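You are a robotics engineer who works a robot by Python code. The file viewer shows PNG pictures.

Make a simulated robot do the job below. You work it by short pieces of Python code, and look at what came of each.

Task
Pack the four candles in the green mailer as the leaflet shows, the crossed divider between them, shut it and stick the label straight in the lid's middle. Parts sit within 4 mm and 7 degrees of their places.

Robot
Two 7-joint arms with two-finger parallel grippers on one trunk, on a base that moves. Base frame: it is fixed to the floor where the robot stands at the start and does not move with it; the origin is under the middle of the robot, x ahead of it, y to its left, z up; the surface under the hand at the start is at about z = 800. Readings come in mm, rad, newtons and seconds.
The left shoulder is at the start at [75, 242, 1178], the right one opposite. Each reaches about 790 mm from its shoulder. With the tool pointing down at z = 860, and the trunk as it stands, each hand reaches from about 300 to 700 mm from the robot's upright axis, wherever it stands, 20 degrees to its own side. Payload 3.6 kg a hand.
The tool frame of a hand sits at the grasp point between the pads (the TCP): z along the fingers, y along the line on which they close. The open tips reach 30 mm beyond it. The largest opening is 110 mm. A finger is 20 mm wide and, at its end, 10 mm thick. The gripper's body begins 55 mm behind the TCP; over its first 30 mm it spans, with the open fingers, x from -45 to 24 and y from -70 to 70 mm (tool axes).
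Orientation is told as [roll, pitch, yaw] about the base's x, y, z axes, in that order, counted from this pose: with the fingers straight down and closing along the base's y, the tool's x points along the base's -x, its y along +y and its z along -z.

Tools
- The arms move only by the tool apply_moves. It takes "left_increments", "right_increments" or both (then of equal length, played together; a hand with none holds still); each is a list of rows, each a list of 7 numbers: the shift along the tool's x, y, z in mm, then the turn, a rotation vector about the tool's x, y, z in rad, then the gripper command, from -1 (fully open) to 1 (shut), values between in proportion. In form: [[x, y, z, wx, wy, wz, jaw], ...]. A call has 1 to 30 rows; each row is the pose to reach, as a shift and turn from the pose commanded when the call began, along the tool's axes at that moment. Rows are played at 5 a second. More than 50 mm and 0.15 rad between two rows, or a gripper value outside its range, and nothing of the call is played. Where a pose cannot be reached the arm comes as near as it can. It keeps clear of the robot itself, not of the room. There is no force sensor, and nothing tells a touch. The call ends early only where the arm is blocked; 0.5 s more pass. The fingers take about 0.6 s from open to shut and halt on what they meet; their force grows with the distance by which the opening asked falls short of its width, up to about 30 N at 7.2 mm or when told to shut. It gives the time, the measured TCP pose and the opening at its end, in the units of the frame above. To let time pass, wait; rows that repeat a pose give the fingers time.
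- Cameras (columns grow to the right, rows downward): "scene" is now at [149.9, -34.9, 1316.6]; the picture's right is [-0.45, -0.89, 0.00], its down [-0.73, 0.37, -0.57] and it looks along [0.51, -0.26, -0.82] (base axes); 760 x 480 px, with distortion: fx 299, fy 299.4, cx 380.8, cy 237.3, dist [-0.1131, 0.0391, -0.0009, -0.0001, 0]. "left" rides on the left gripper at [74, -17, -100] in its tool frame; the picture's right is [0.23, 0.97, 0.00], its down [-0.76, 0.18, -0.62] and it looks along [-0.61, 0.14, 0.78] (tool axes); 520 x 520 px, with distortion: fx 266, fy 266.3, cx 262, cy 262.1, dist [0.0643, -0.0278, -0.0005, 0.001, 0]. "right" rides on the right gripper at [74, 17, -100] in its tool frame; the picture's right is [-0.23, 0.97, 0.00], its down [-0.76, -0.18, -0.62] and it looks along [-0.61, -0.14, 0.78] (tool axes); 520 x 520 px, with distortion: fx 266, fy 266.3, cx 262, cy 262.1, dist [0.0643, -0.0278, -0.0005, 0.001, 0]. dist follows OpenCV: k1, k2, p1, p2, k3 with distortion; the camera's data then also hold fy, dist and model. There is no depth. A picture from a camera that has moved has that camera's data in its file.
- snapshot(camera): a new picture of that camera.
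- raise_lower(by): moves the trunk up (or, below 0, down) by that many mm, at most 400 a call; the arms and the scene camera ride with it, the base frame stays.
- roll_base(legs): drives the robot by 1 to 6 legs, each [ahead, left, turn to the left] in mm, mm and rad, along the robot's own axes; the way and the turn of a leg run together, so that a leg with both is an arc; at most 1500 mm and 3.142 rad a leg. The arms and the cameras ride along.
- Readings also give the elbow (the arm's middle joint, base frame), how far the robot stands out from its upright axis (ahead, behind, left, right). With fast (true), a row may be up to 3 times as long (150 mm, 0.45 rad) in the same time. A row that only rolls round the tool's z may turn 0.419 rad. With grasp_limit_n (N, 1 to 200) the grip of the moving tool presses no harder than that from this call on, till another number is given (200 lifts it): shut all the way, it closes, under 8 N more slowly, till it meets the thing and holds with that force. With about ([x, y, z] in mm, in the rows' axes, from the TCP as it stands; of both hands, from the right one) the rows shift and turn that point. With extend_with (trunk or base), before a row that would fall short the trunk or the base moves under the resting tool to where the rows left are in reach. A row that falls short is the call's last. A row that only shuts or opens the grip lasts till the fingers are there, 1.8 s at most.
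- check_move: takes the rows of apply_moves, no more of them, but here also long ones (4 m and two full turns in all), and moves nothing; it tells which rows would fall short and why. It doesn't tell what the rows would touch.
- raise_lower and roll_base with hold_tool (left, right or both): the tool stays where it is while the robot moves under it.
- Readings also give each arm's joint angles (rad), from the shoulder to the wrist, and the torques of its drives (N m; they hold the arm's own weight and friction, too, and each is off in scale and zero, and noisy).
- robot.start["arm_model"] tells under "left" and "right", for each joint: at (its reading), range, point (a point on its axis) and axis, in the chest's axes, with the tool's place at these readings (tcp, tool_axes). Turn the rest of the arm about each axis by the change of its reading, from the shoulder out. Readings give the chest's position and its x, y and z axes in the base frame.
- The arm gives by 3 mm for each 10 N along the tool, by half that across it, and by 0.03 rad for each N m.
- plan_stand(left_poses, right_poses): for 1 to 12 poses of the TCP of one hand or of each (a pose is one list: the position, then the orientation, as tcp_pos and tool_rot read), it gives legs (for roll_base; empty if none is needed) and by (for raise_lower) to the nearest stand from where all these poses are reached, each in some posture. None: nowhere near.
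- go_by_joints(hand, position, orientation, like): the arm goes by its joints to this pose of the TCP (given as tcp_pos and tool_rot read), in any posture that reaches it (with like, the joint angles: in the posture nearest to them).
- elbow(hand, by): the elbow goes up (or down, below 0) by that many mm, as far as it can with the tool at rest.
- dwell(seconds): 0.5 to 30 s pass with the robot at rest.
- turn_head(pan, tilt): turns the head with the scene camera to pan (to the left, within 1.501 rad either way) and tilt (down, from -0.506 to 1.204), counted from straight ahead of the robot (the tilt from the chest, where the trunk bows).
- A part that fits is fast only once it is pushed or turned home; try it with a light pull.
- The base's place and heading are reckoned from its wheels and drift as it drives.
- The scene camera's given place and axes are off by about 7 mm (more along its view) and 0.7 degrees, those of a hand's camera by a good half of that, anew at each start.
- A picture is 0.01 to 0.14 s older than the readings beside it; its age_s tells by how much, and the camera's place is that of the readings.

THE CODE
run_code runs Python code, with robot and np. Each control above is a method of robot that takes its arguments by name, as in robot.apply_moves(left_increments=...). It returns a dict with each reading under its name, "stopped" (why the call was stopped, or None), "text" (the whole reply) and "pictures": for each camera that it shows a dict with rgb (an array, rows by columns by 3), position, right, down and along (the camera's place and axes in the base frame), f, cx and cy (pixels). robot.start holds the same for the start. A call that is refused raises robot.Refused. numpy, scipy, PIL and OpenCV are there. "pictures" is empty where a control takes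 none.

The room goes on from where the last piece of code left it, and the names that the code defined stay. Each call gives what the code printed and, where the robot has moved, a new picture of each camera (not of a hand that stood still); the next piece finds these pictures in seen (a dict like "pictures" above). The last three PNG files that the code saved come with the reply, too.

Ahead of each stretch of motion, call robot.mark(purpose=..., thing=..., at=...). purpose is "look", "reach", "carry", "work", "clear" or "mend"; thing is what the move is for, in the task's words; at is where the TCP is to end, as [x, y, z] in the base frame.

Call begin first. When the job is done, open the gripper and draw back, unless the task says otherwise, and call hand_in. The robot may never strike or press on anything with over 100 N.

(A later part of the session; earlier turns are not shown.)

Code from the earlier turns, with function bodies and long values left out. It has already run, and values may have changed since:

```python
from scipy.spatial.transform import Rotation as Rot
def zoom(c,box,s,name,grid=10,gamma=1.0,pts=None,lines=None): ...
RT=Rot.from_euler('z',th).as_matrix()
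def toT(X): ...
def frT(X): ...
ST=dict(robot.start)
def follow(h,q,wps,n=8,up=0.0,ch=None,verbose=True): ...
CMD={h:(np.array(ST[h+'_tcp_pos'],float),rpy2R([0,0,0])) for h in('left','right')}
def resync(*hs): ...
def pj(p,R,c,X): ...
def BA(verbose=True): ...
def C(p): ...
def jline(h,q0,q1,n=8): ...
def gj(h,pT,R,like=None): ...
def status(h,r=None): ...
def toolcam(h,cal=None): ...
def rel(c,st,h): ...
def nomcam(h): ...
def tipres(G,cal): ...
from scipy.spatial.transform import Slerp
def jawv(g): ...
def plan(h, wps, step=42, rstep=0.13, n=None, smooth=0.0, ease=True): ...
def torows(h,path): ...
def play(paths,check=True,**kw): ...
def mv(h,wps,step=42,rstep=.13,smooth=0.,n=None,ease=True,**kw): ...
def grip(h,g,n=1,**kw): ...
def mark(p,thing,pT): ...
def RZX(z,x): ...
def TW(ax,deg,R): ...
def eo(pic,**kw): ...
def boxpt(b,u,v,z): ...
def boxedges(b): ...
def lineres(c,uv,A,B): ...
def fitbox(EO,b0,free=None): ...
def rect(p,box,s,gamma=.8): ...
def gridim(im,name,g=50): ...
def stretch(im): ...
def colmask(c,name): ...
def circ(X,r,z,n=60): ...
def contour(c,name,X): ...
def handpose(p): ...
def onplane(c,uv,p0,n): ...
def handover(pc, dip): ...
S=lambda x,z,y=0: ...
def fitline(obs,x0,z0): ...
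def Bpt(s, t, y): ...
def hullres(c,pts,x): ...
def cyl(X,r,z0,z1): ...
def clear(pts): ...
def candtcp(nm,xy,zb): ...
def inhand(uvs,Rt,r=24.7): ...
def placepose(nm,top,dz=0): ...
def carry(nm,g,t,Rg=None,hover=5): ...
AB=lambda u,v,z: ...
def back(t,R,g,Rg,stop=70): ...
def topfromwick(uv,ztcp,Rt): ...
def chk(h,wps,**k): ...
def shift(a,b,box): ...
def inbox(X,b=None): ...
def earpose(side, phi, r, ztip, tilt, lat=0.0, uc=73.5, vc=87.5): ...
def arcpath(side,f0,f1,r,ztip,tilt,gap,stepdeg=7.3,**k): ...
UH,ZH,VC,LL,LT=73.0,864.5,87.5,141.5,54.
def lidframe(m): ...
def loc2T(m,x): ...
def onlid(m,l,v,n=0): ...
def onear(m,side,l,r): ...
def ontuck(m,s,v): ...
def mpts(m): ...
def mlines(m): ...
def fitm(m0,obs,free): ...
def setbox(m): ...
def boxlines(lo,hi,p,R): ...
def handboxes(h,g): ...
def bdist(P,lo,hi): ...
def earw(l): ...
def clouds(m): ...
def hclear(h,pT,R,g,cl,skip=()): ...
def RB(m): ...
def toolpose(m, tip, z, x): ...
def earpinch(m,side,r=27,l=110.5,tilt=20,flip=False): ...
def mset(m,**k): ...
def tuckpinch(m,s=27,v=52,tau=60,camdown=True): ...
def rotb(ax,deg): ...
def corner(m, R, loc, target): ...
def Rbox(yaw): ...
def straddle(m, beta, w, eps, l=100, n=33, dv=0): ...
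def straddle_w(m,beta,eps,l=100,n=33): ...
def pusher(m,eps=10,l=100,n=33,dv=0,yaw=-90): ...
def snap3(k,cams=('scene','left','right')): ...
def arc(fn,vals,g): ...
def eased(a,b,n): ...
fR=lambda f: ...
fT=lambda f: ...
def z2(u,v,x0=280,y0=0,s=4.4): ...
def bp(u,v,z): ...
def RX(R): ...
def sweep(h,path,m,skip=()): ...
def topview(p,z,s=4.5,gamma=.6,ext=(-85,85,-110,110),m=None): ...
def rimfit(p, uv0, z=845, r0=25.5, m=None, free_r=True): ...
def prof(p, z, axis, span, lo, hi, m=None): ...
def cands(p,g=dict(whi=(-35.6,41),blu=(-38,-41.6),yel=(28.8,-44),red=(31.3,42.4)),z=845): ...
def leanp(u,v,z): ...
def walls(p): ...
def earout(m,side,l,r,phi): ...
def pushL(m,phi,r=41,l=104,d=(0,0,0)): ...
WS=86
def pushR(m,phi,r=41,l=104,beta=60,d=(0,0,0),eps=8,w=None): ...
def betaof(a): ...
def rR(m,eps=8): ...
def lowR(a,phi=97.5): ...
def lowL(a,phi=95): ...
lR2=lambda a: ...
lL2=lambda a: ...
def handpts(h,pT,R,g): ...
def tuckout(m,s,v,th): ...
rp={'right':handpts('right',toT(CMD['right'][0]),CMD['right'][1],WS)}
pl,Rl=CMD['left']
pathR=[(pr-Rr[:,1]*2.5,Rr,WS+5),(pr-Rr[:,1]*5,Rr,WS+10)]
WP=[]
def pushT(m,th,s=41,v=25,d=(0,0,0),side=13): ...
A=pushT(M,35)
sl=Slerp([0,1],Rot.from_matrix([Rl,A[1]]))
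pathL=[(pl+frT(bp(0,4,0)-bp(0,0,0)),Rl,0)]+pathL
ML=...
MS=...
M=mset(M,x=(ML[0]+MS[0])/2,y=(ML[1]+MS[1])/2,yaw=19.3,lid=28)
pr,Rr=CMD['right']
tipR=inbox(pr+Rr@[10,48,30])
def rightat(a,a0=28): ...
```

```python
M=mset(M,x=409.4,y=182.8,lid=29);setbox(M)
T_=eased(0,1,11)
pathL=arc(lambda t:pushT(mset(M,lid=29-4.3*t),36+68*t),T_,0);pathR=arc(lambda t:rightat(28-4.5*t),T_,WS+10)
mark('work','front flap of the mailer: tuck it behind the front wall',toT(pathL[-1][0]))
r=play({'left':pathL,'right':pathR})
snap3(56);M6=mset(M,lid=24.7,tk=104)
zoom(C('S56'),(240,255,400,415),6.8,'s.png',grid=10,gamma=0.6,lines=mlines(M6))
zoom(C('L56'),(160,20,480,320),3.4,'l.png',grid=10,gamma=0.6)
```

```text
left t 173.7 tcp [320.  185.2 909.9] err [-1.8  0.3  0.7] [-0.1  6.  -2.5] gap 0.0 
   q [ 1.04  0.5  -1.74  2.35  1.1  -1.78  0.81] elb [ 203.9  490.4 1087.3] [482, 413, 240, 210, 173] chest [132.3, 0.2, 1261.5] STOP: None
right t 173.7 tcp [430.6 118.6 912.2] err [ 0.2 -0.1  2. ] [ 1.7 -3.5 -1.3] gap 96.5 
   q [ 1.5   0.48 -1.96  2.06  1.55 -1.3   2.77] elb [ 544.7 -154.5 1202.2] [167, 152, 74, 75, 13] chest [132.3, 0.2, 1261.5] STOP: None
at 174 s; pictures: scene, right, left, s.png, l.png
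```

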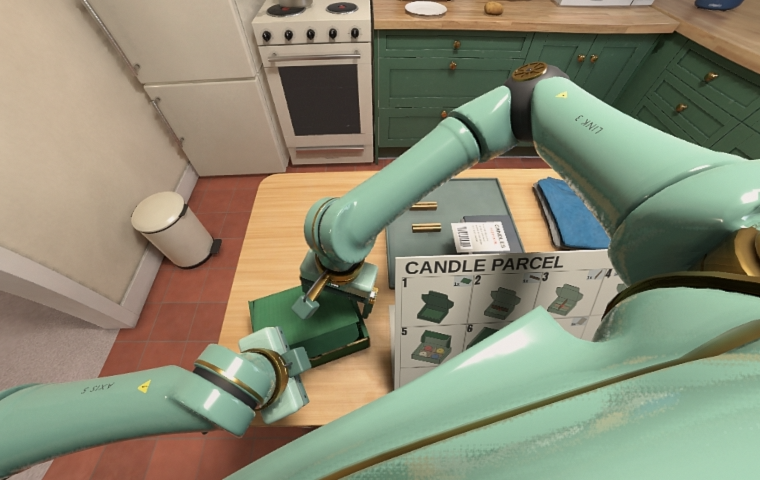

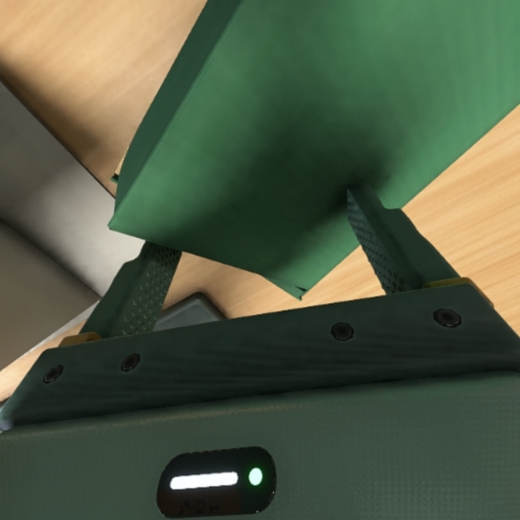

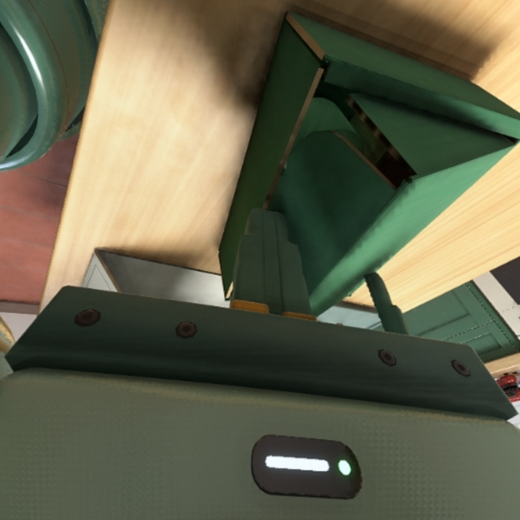

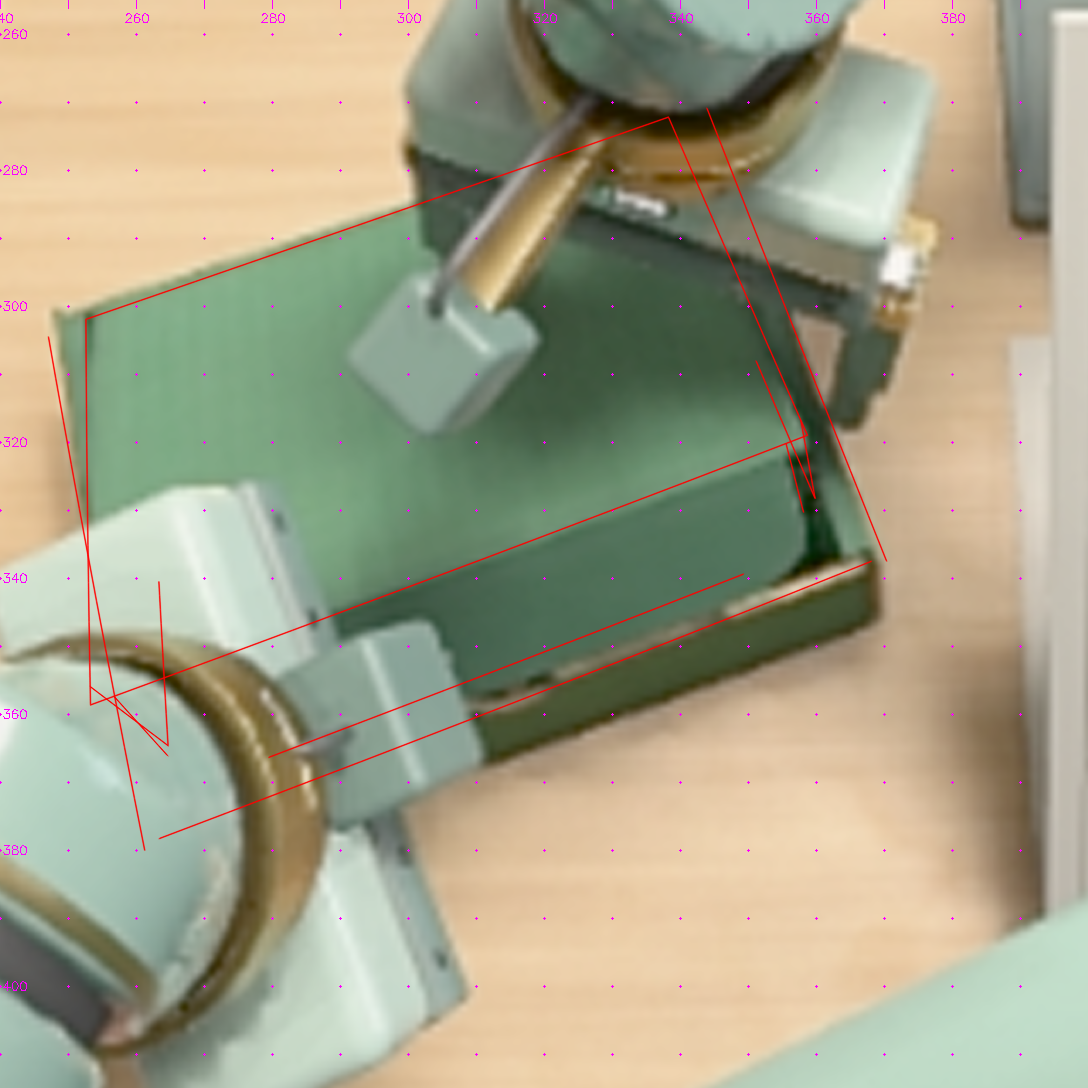

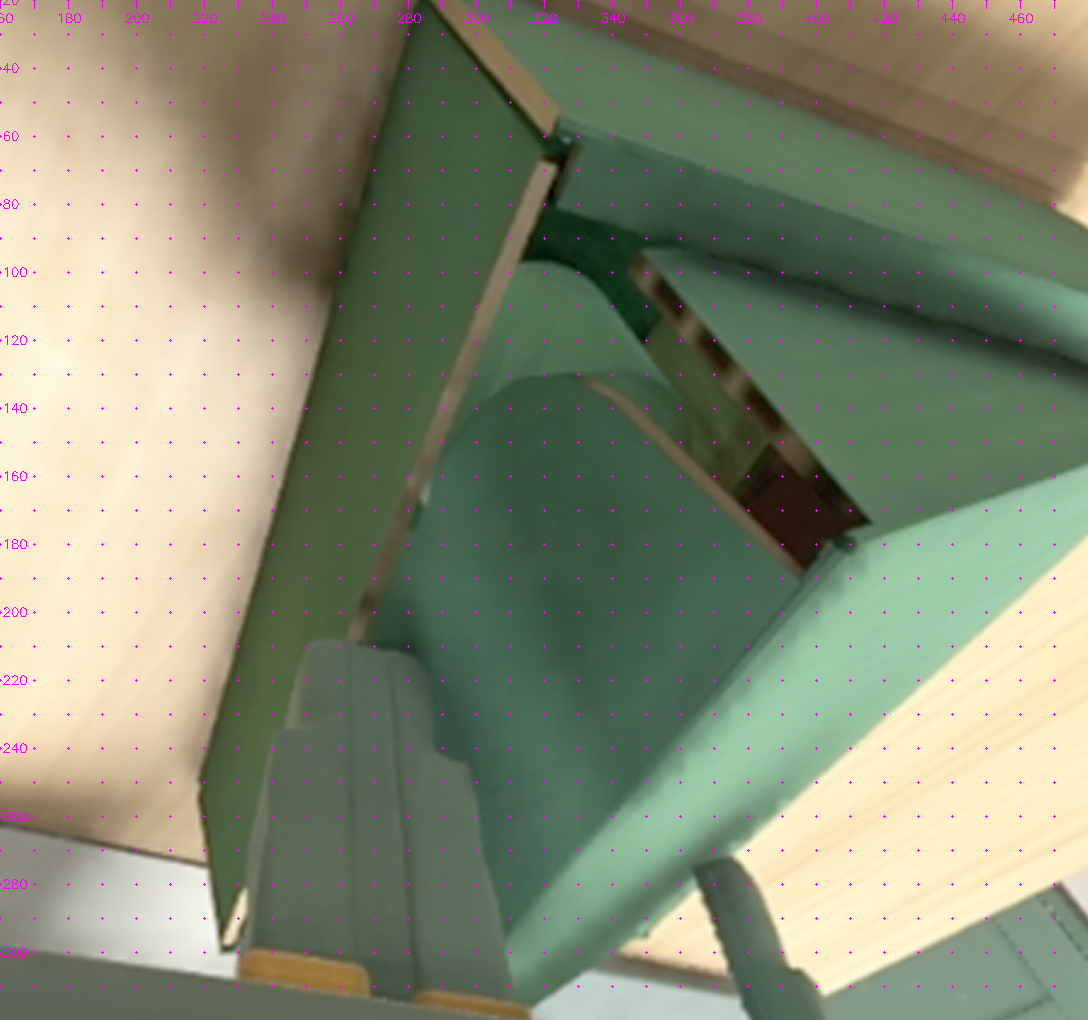

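```python
zoom(C('S56'),(305,310,375,370),15,'s.png',grid=10,gamma=0.5)
oL={'L56':dict(wFL=(321.5,67),front=[(300,115),(267,203)],lidL=(409,179),earL=(348,96),crL=[(470,160)],tuL=[(340,136),(365,159),(390,184)],crT=[(360,237)],hinge=[(440,210)])}
ML=fitm(M6,oL,[0,1,2,3,6])
oS={'S56':dict(wFR=(367,337.5),front=[(350,344.5),(330,352.3)],crT=[(300,341.3),(345,324)],tip=[(325,353),(350,342.8)],hinge=[(260,297.7),(295,286.3)],oR=[(365.5,329)])}
MS=fitm(M6,oS,[0,1,2,3,6])
for m in(ML,MS): print(tuckout(m,54,0,m[6]))
zoom(C('L56'),(220,50,440,250),5,'l.png',grid=10,gamma=0.5,lines=mlines(ML))
zoom(C('R56'),(80,0,300,250),4,'r.png',grid=10,gamma=0.5,lines=mlines(MS))
```

```text
x y yaw lid earL earR tuck [412.4 185.6  18.8  23.5  90.   90.   99. ] rms 1.99 [(('L56', 'wFL'), -2.1), (('L56', 'earL'), 4.0), (('L56', 'earL'), 4.2), (('L56', 'hinge'), 4.8)]
x y yaw lid earL earR tuck [410.3 184.6  18.7  24.1  90.   90.   95.6] rms 0.29 []
[-71.7   0.  869. ]
[-74.7   0.  871.6]
at 174 s; pictures: s.png, l.png, r.png
```

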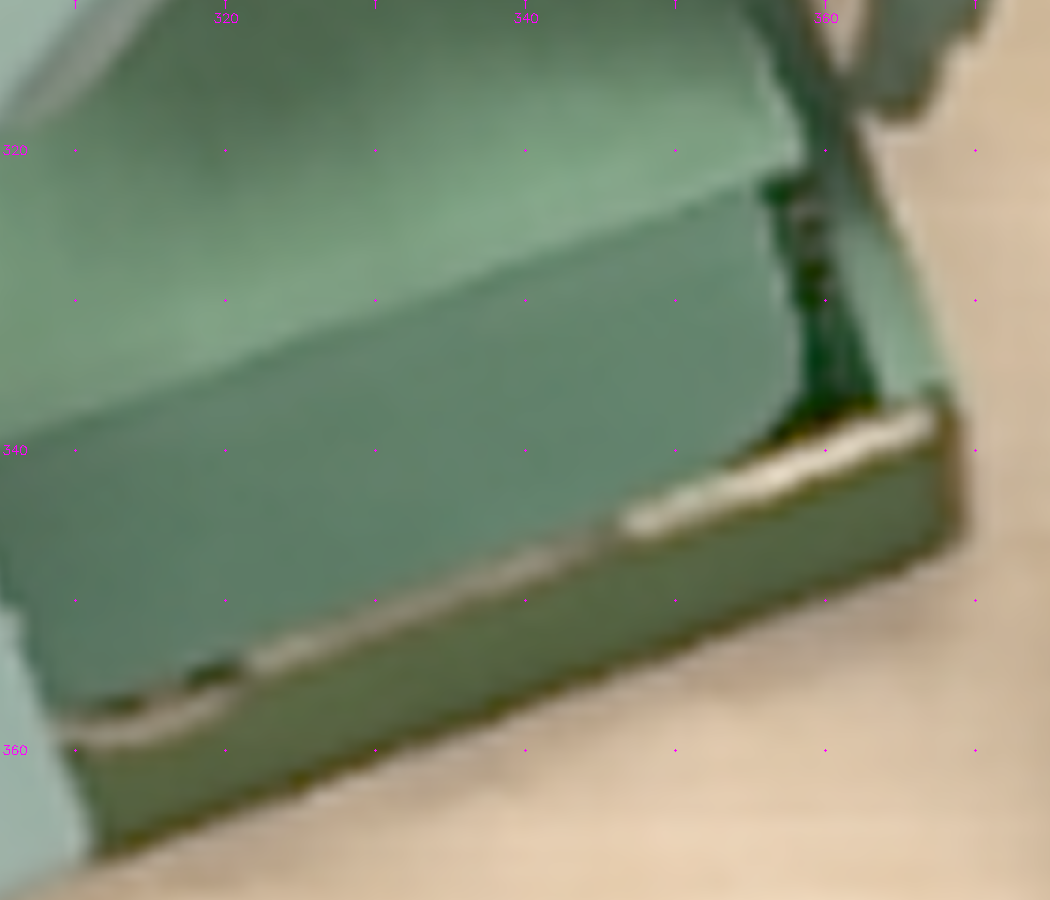

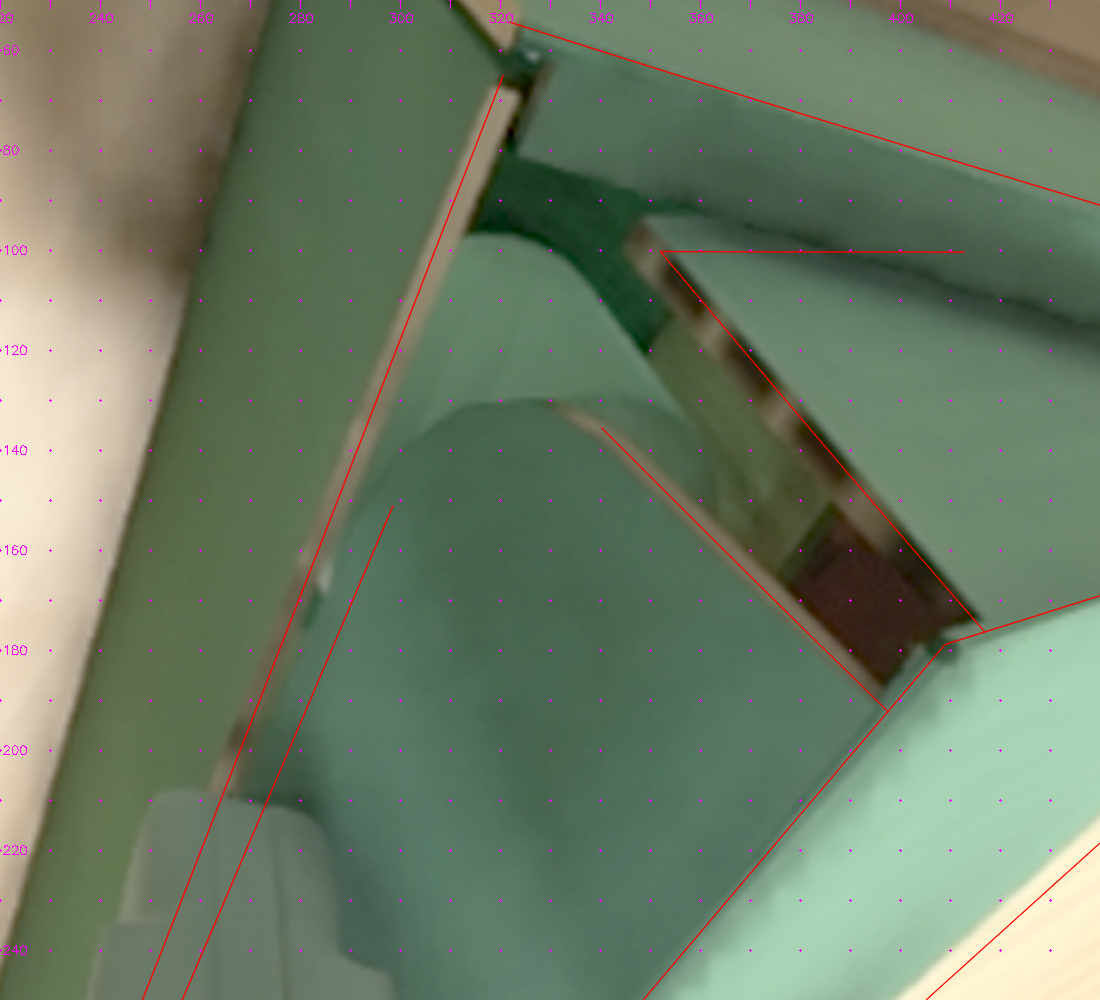

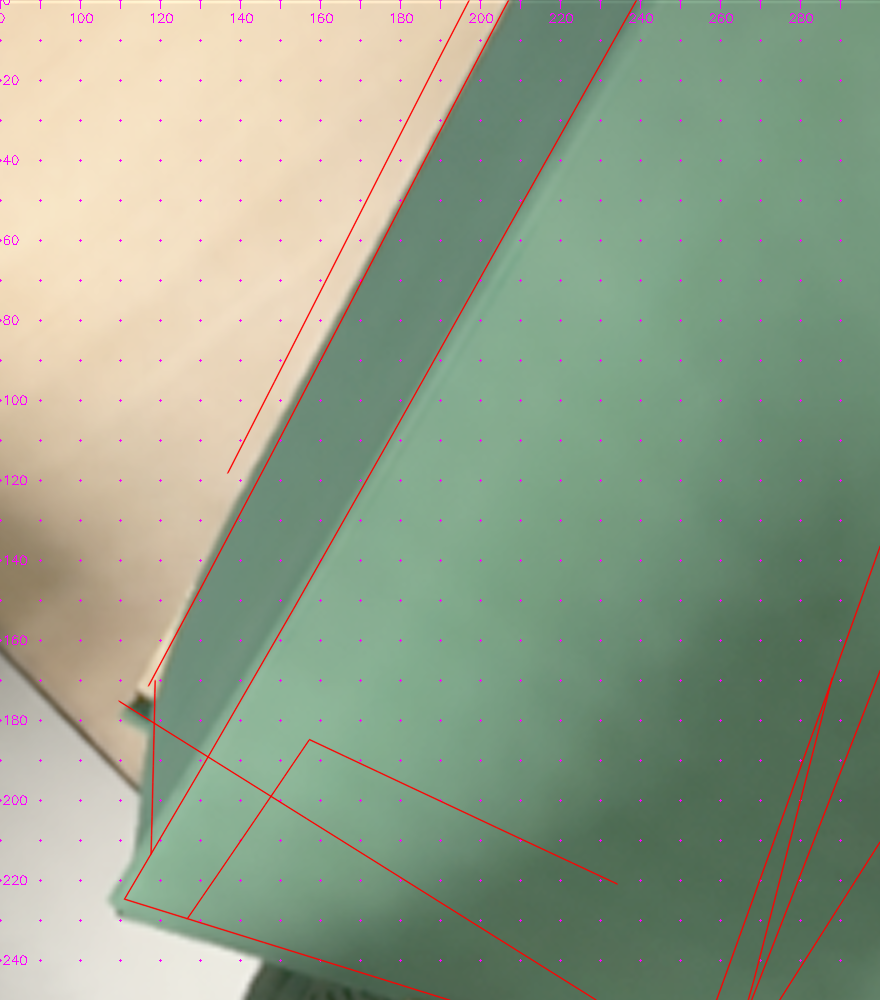

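```python
def db(*d): return RB(M)@np.array(d,float)
pl,Rl=CMD['left']
mark('work','front flap of the mailer: tuck it behind the front wall',toT(pl)+db(6,0,0))
r=mv('left',[(toT(pl)+db(6,0,-0.5),Rl,0)],n=3,ease=False)
snap3(57)
zoom(C('S57'),(305,310,375,370),15,'s.png',grid=10,gamma=0.5)
zoom(C('L57'),(220,50,440,250),5,'l.png',grid=10,gamma=0.5)
zoom(C('R57'),(80,0,300,250),4,'r.png',grid=10,gamma=0.8)
print(inbox(C('R57')['position']),inbox(C('L57')['position']))
```

```text
left t 174.6 tcp [325.9 186.5 909.8] err [-1.6 -0.4  1.1] [1.8 6.7 1.5] gap 0.0 
   q [ 1.05  0.5  -1.73  2.33  1.1  -1.76  0.79] elb [ 206.2  491.2 1092.6] [482, 414, 238, 209, 167] chest [132.3, 0.4, 1261.5] STOP: None
[ -45.9  -23.8 1018. ] [-121.9  126.1  982.4]
at 175 s; pictures: scene, left, s.png, l.png, r.png
```

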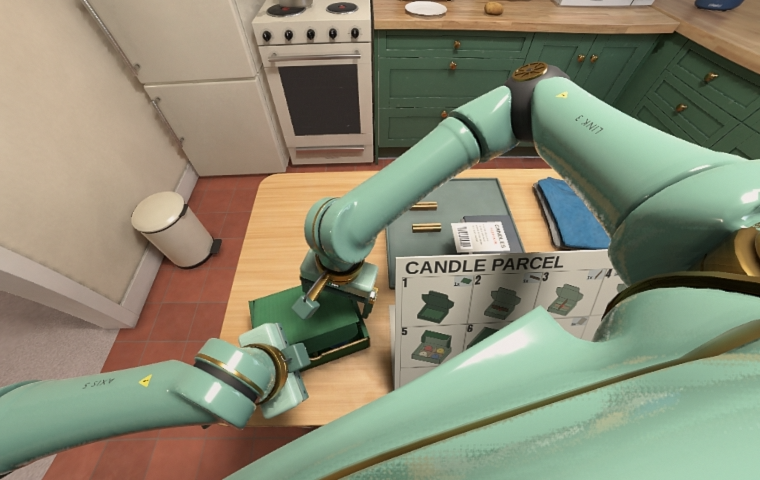

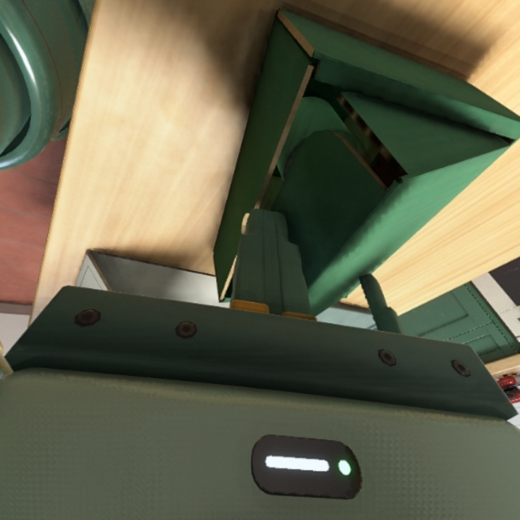

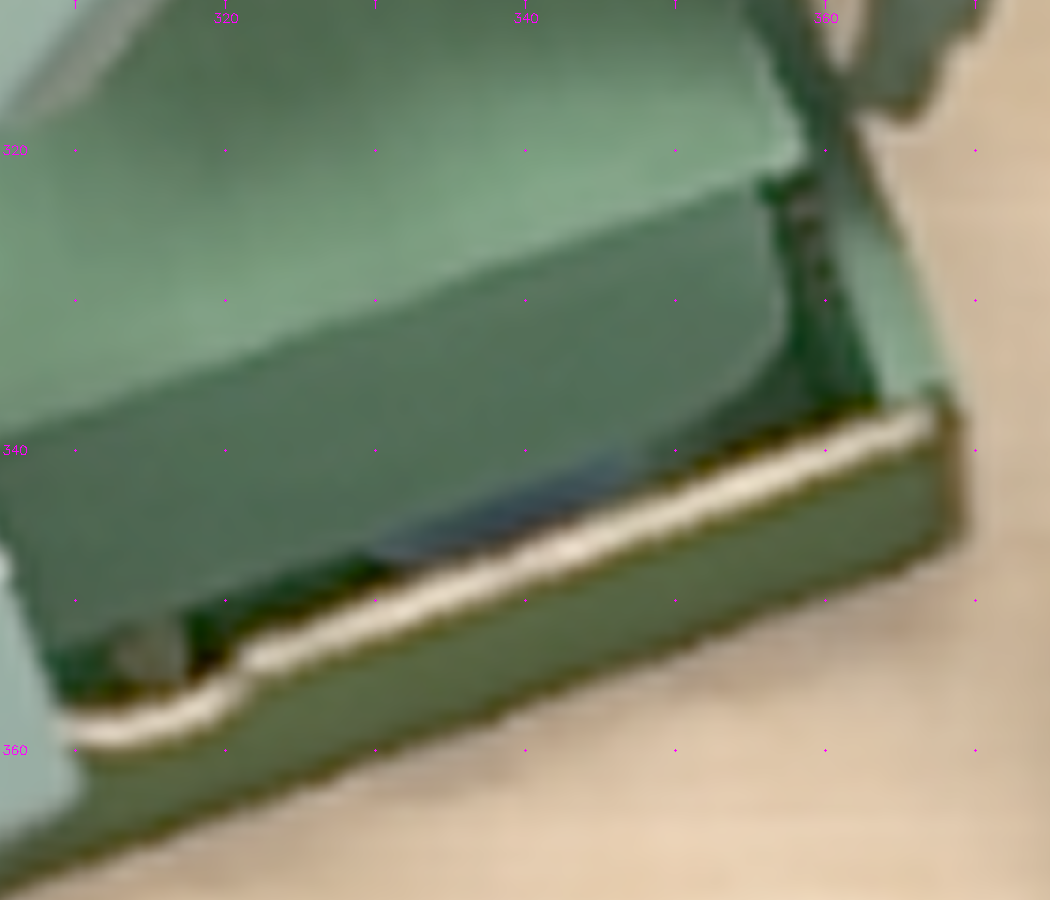

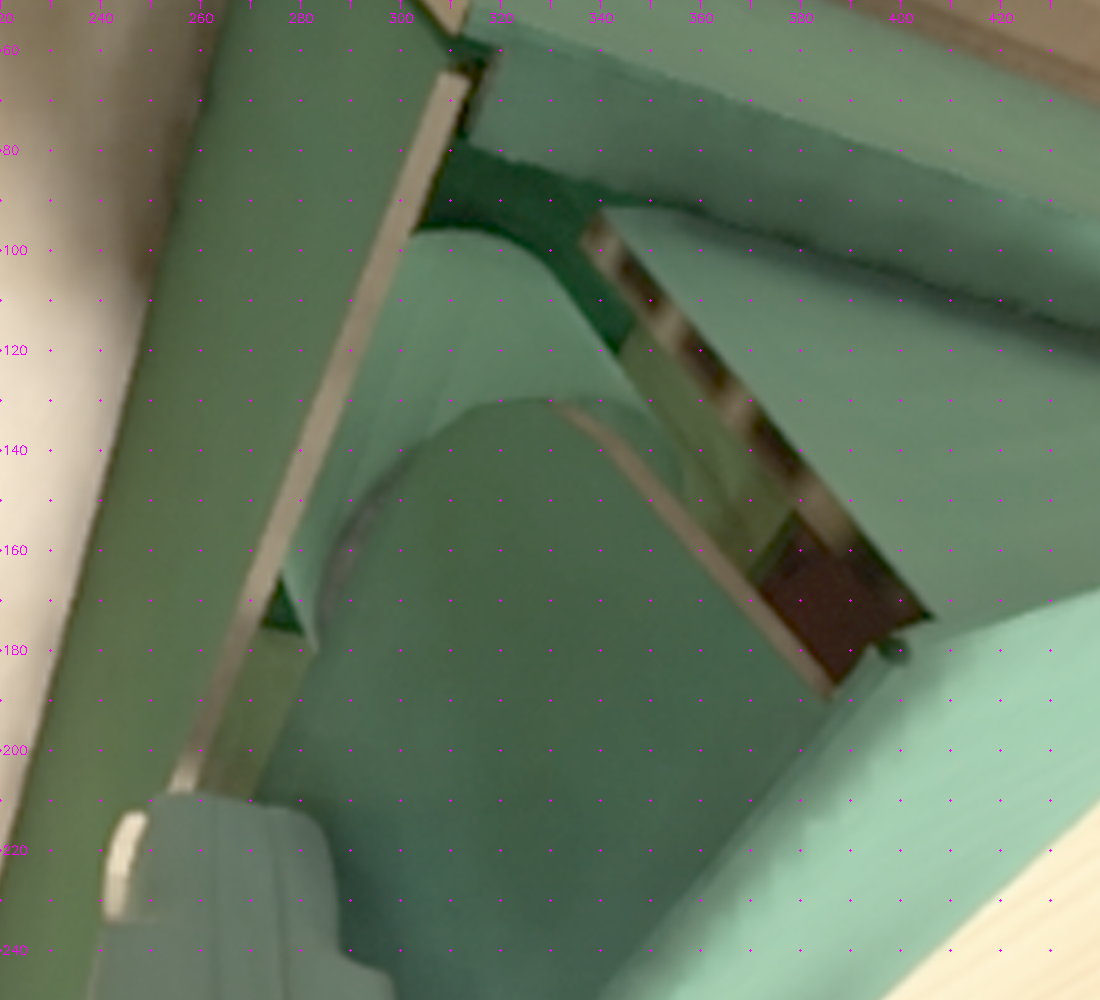

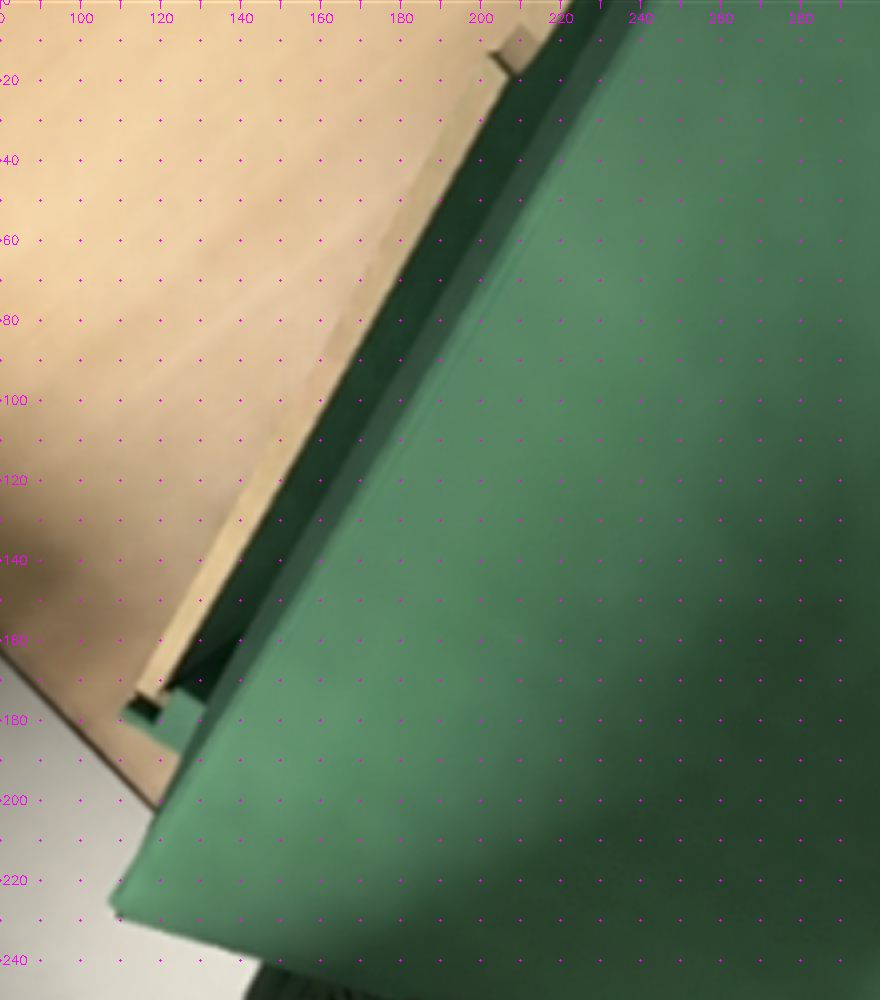

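```python
M=mset(M,x=411.3,y=184.6,yaw=18.7,lid=24,tk=105);setbox(M)
pl,Rl=CMD['left'];T_=eased(0,1,6)
pathL=[(pl+frT(db(-3.0*t,0,-14.6*t)),Rl,0) for t in T_];pathR=arc(lambda t:rightat(23.5-6*t),T_,WS+10)
mark('work','lid of the mailer: lower it, front flap inside the wall',toT(pathL[-1][0]))
r=play({'left':pathL,'right':pathR})
snap3(58)
zoom(C('S58'),(305,310,375,370),15,'s.png',grid=10,gamma=0.5)
zoom(C('L58'),(220,50,440,250),5,'l.png',grid=10,gamma=0.5)
zoom(C('R58'),(80,0,300,250),4,'r.png',grid=10,gamma=0.8)
```

```text
left t 176.1 tcp [323.1 186.4 893.9] err [-1.6  0.5 -0.2] [-2.3  3.2 -2. ] gap 0.0 
   q [ 1.02  0.51 -1.75  2.3   1.04 -1.73  0.76] elb [ 199.   488.9 1085.6] [481, 413, 234, 206, 169] chest [133.7, 0.2, 1260.5] STOP: None
right t 176.1 tcp [429.2 117.8 906.4] err [ 0.7 -0.3  1.8] [ 3.3 -1.9  1.6] gap 96.5 
   q [ 1.49  0.48 -1.96  2.05  1.53 -1.29  2.77] elb [ 543.3 -156.1 1199.2] [163, 149, 70, 74, 13] chest [133.7, 0.2, 1260.5] STOP: None
at 176 s; pictures: scene, right, left, s.png, l.png, r.png
```

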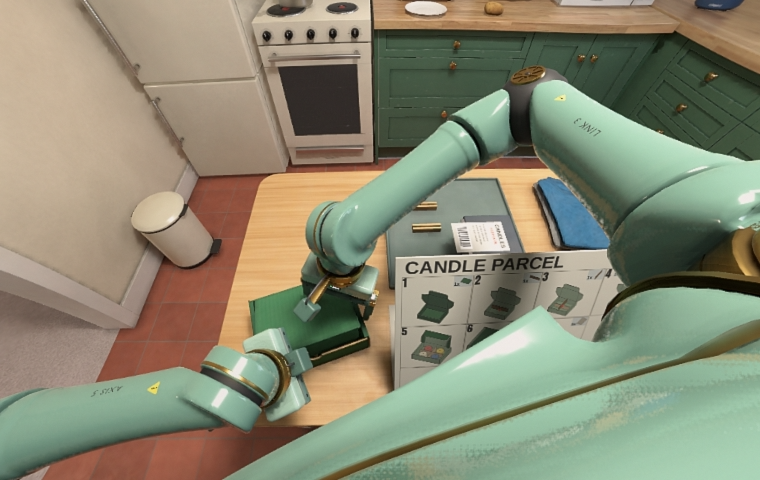

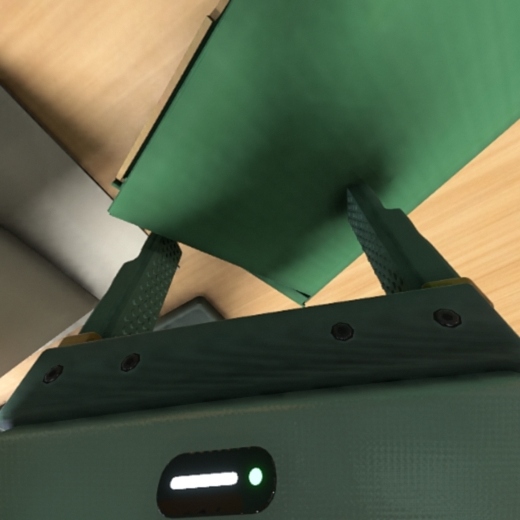

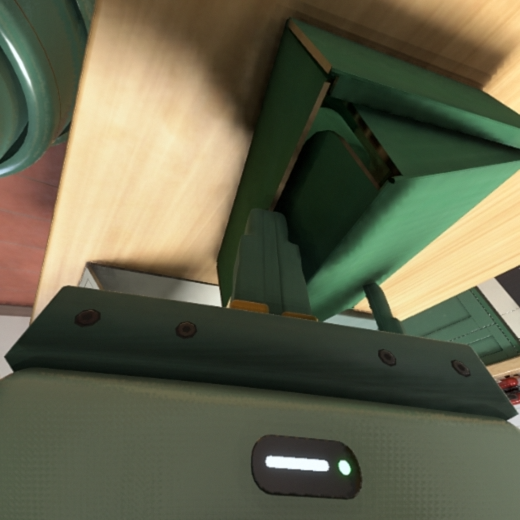

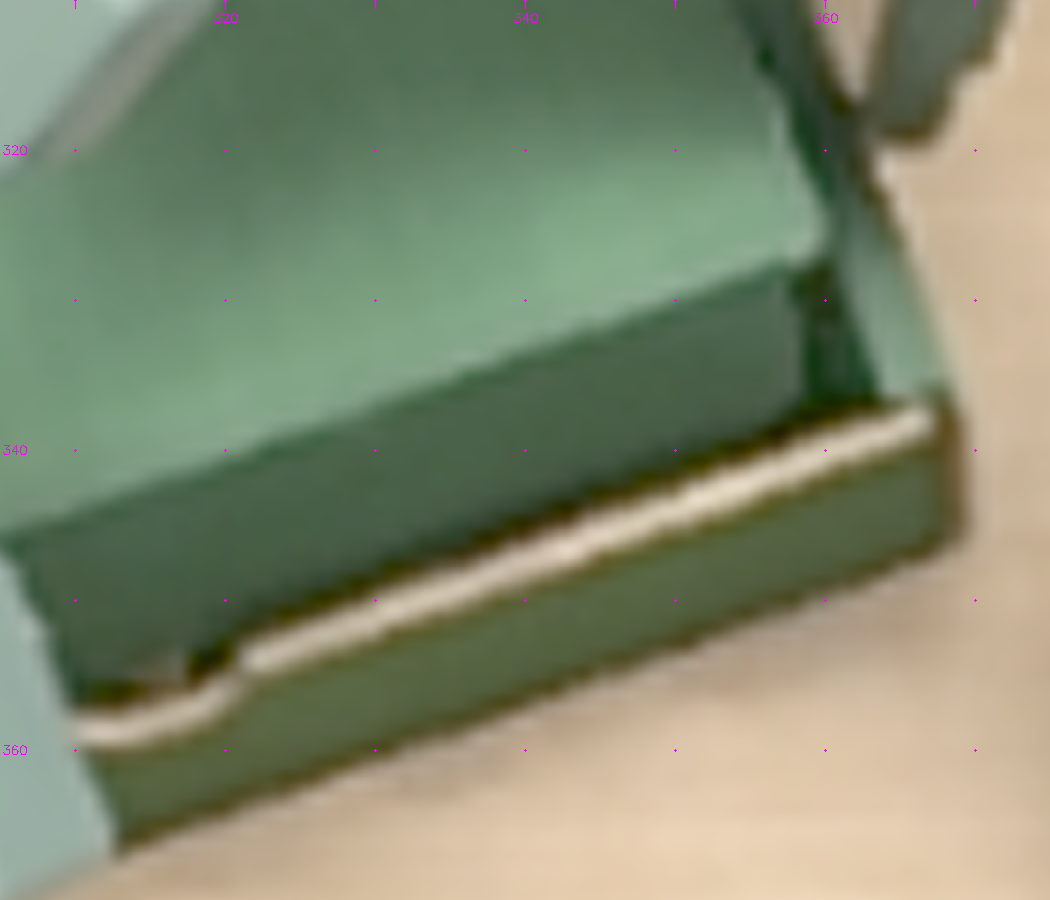

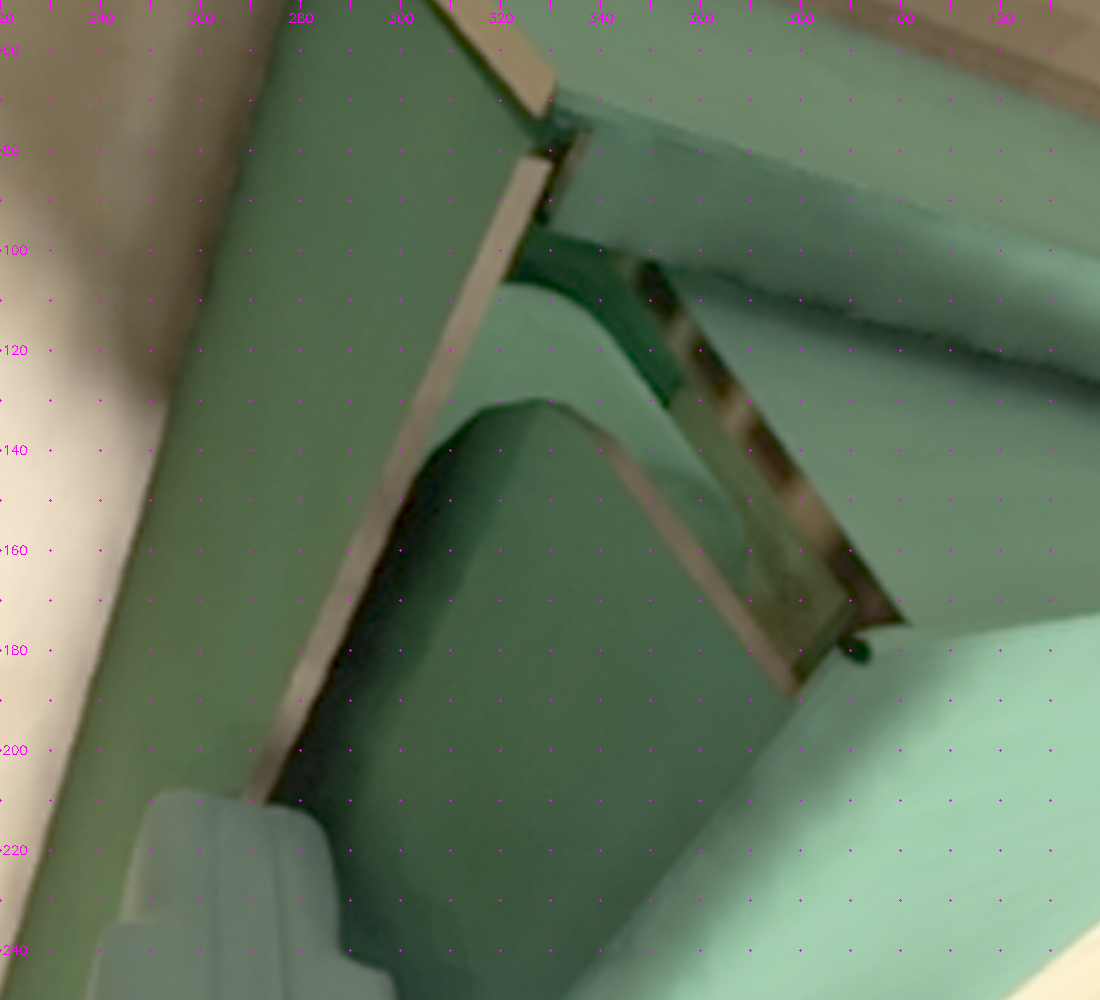

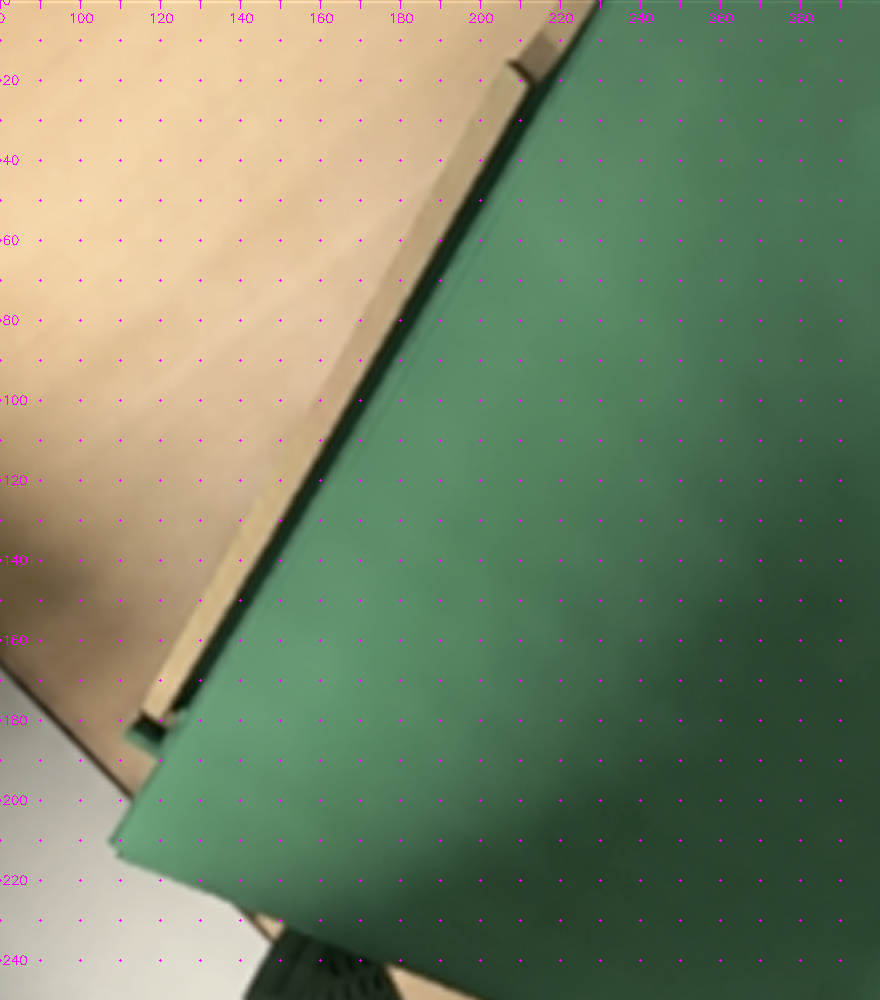

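```python
pl,Rl=CMD['left'];RLb=RB(M).T@RT.T@Rl
tip0=inbox(pl+Rl@[0,9.5,30]);print(tip0)
RP=rotb('x',-10)@rotb('y',-8)@Rbox(-90)
def presspose(a,l=124,v=30,dz=0):
    # lowest corner of the shut tips (front, outer) is ~3 mm under their middle
    t=onlid(mset(M,lid=a),l,v,-1.5)+[0,0,2.6+dz];return corner(M,RP,(0,0,30),t)
sl=Slerp([0,1],Rot.from_matrix([Rl,presspose(15)[1]]))
pathL=[(pl+frT(db(-2.5,0,0)),Rl,0),(pl+frT(db(-6,0,1)),Rl,0)]
for t,s in(((-80,28,884),.15),((-77,32,905),.4),((-62,34,914),.7),((-42,33,909),.95)):
    R=sl(s).as_matrix();pathL.append((frT(bp(*t))-R@[0,9.5,30],R,0))
pathL.append((frT(presspose(15.5)[0]),presspose(15)[1],0))
pathR=arc(lambda t:rightat(17.5-3*t),[.5,1],WS+10)
rp={'right':handpts('right',toT(pathR[-1][0]),pathR[-1][1],WS+10)}
m=mset(M,lid=16,tk=100);cl=clouds(m);cl.update(rp)
for p,R,g in pathL: print(inbox(p+30*R[:,2]),hclear('left',toT(p),R,0,cl,('earL','earR','leaf')))
print(robot.check_move(left_increments=torows('left',pathL),right_increments=torows('right',pathR+[pathR[-1]]*5))['text'])
```

```text
[-64.3  23.3 868.5]
[-75.9  22.6 866. ] {'lid': (6.8, 'fP'), 'tuck': (-1.3, 'tipP'), 'walls': (3.4, 'tipP'), 'right': (22.6, 'motor')}
[-79.4  22.6 867. ] {'lid': (9.9, 'fP'), 'tuck': (1.8, 'tipP'), 'walls': (5.2, 'tipP'), 'right': (25.0, 'motor')}
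[-89.2  27.4 881.7] {'lid': (15.2, 'fP'), 'tuck': (12.8, 'tipP'), 'walls': (21.8, 'tipP'), 'right': (27.9, 'motor')}
[-86.3  31.5 903. ] {'lid': (12.1, 'tipP'), 'tuck': (12.1, 'tipP'), 'walls': (41.8, 'tipP'), 'right': (20.6, 'motor')}
[-71.3  33.6 912.3] {'lid': (8.4, 'tipP'), 'tuck': (11.3, 'tipP'), 'walls': (48.3, 'tipN'), 'right': (8.6, 'motor')}
[-51.4  32.7 907.6] {'lid': (0.8, 'tipN'), 'tuck': (3.7, 'tipN'), 'walls': (44.0, 'tipN'), 'right': (4.7, 'motor')}
[-46.1  30.  901.7] {'lid': (-0.8, 'tipN'), 'tuck': (5.6, 'tipN'), 'walls': (39.7, 'tipN'), 'right': (1.6, 'motor')}
every row is in reach
at 176 s; pictures: scene
```

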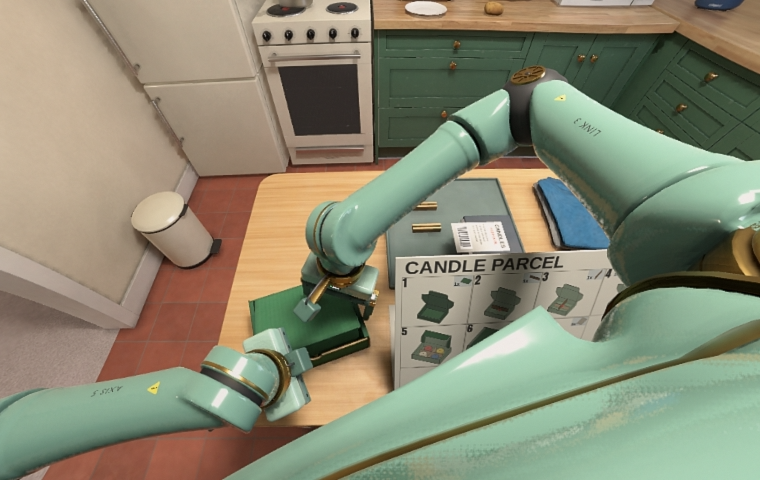

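```python
RP=rotb('x',-13)@rotb('y',-8)@Rbox(-90)
def presspose(a,l=124,v=46,dz=0):
    t=onlid(mset(M,lid=a),l,v,-1.5)+[0,0,3.3+dz];return corner(M,RP,(0,0,30),t)
sl=Slerp([0,1],Rot.from_matrix([Rl,presspose(15)[1]]))
pathL=[(pl+frT(db(-2.5,0,0)),Rl,0),(pl+frT(db(-6,0,1)),Rl,0)]
for t,s in(((-80,30,884),.15),((-77,39,906),.4),((-62,45,917),.7),((-42,47,914),.95)):
    R=sl(s).as_matrix();pathL.append((frT(bp(*t))-R@[0,9.5,30],R,0))
pathL.append((frT(presspose(16,dz=2)[0]),presspose(15)[1],0))
for p,R,g in pathL: print(inbox(p+30*R[:,2]),hclear('left',toT(p),R,0,cl,('earL','earR','leaf')))
mark('reach','lid of the mailer',toT(pathL[-1][0]))
r=play({'left':pathL,'right':pathR})
snap3(59)
zoom(C('S59'),(240,255,400,415),6.8,'s.png',grid=10,gamma=0.6,lines=mlines(mset(M,lid=15.5,tk=99)))
```

```text
[-75.9  22.6 866. ] {'lid': (6.8, 'fP'), 'tuck': (-1.3, 'tipP'), 'walls': (3.4, 'tipP'), 'right': (22.6, 'motor')}
[-79.4  22.6 867. ] {'lid': (9.9, 'fP'), 'tuck': (1.8, 'tipP'), 'walls': (5.2, 'tipP'), 'right': (25.0, 'motor')}
[-89.2  29.4 881.7] {'lid': (15.3, 'fP'), 'tuck': (12.9, 'tipP'), 'walls': (21.8, 'tipP'), 'right': (29.5, 'motor')}
[-86.3  38.5 904. ] {'lid': (12.1, 'tipP'), 'tuck': (12.4, 'tipP'), 'walls': (42.5, 'tipP'), 'right': (26.1, 'motor')}
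[-71.3  44.6 915.3] {'lid': (11.1, 'tipP'), 'tuck': (14.0, 'tipP'), 'walls': (50.9, 'tipN'), 'right': (23.4, 'motor')}
[-51.4  46.7 912.6] {'lid': (5.5, 'tipN'), 'tuck': (8.3, 'tipN'), 'walls': (48.5, 'tipN'), 'right': (24.0, 'motor')}
[-45.8  46.  905.4] {'lid': (0.5, 'tipN'), 'tuck': (6.4, 'tipN'), 'walls': (42.9, 'tipN'), 'right': (21.8, 'motor')}
left t 178.6 tcp [344.7 218.8 934.1] err [-2.4  0.3 -0.3] [ 1.9  0.3 -0.6] gap 0.0 
   q [ 1.51  0.52 -1.99  2.29  1.31 -1.31  0.65] elb [ 241.4  518.1 1205.7] [493, 449, 259, 235, 131] chest [134.2, 0.3, 1260.3] STOP: None
right t 178.6 tcp [428.9 116.6 902.5] err [ 1.2 -1.2  0.8] [ 8.9 -3.8 -1.9] gap 96.5 
   q [ 1.48  0.48 -1.97  2.05  1.51 -1.28  2.78] elb [ 544.  -157.  1195.6] [162, 147, 67, 72, 13] chest [134.2, 0.3, 1260.3] STOP: None
at 179 s; pictures: scene, left, s.png
```

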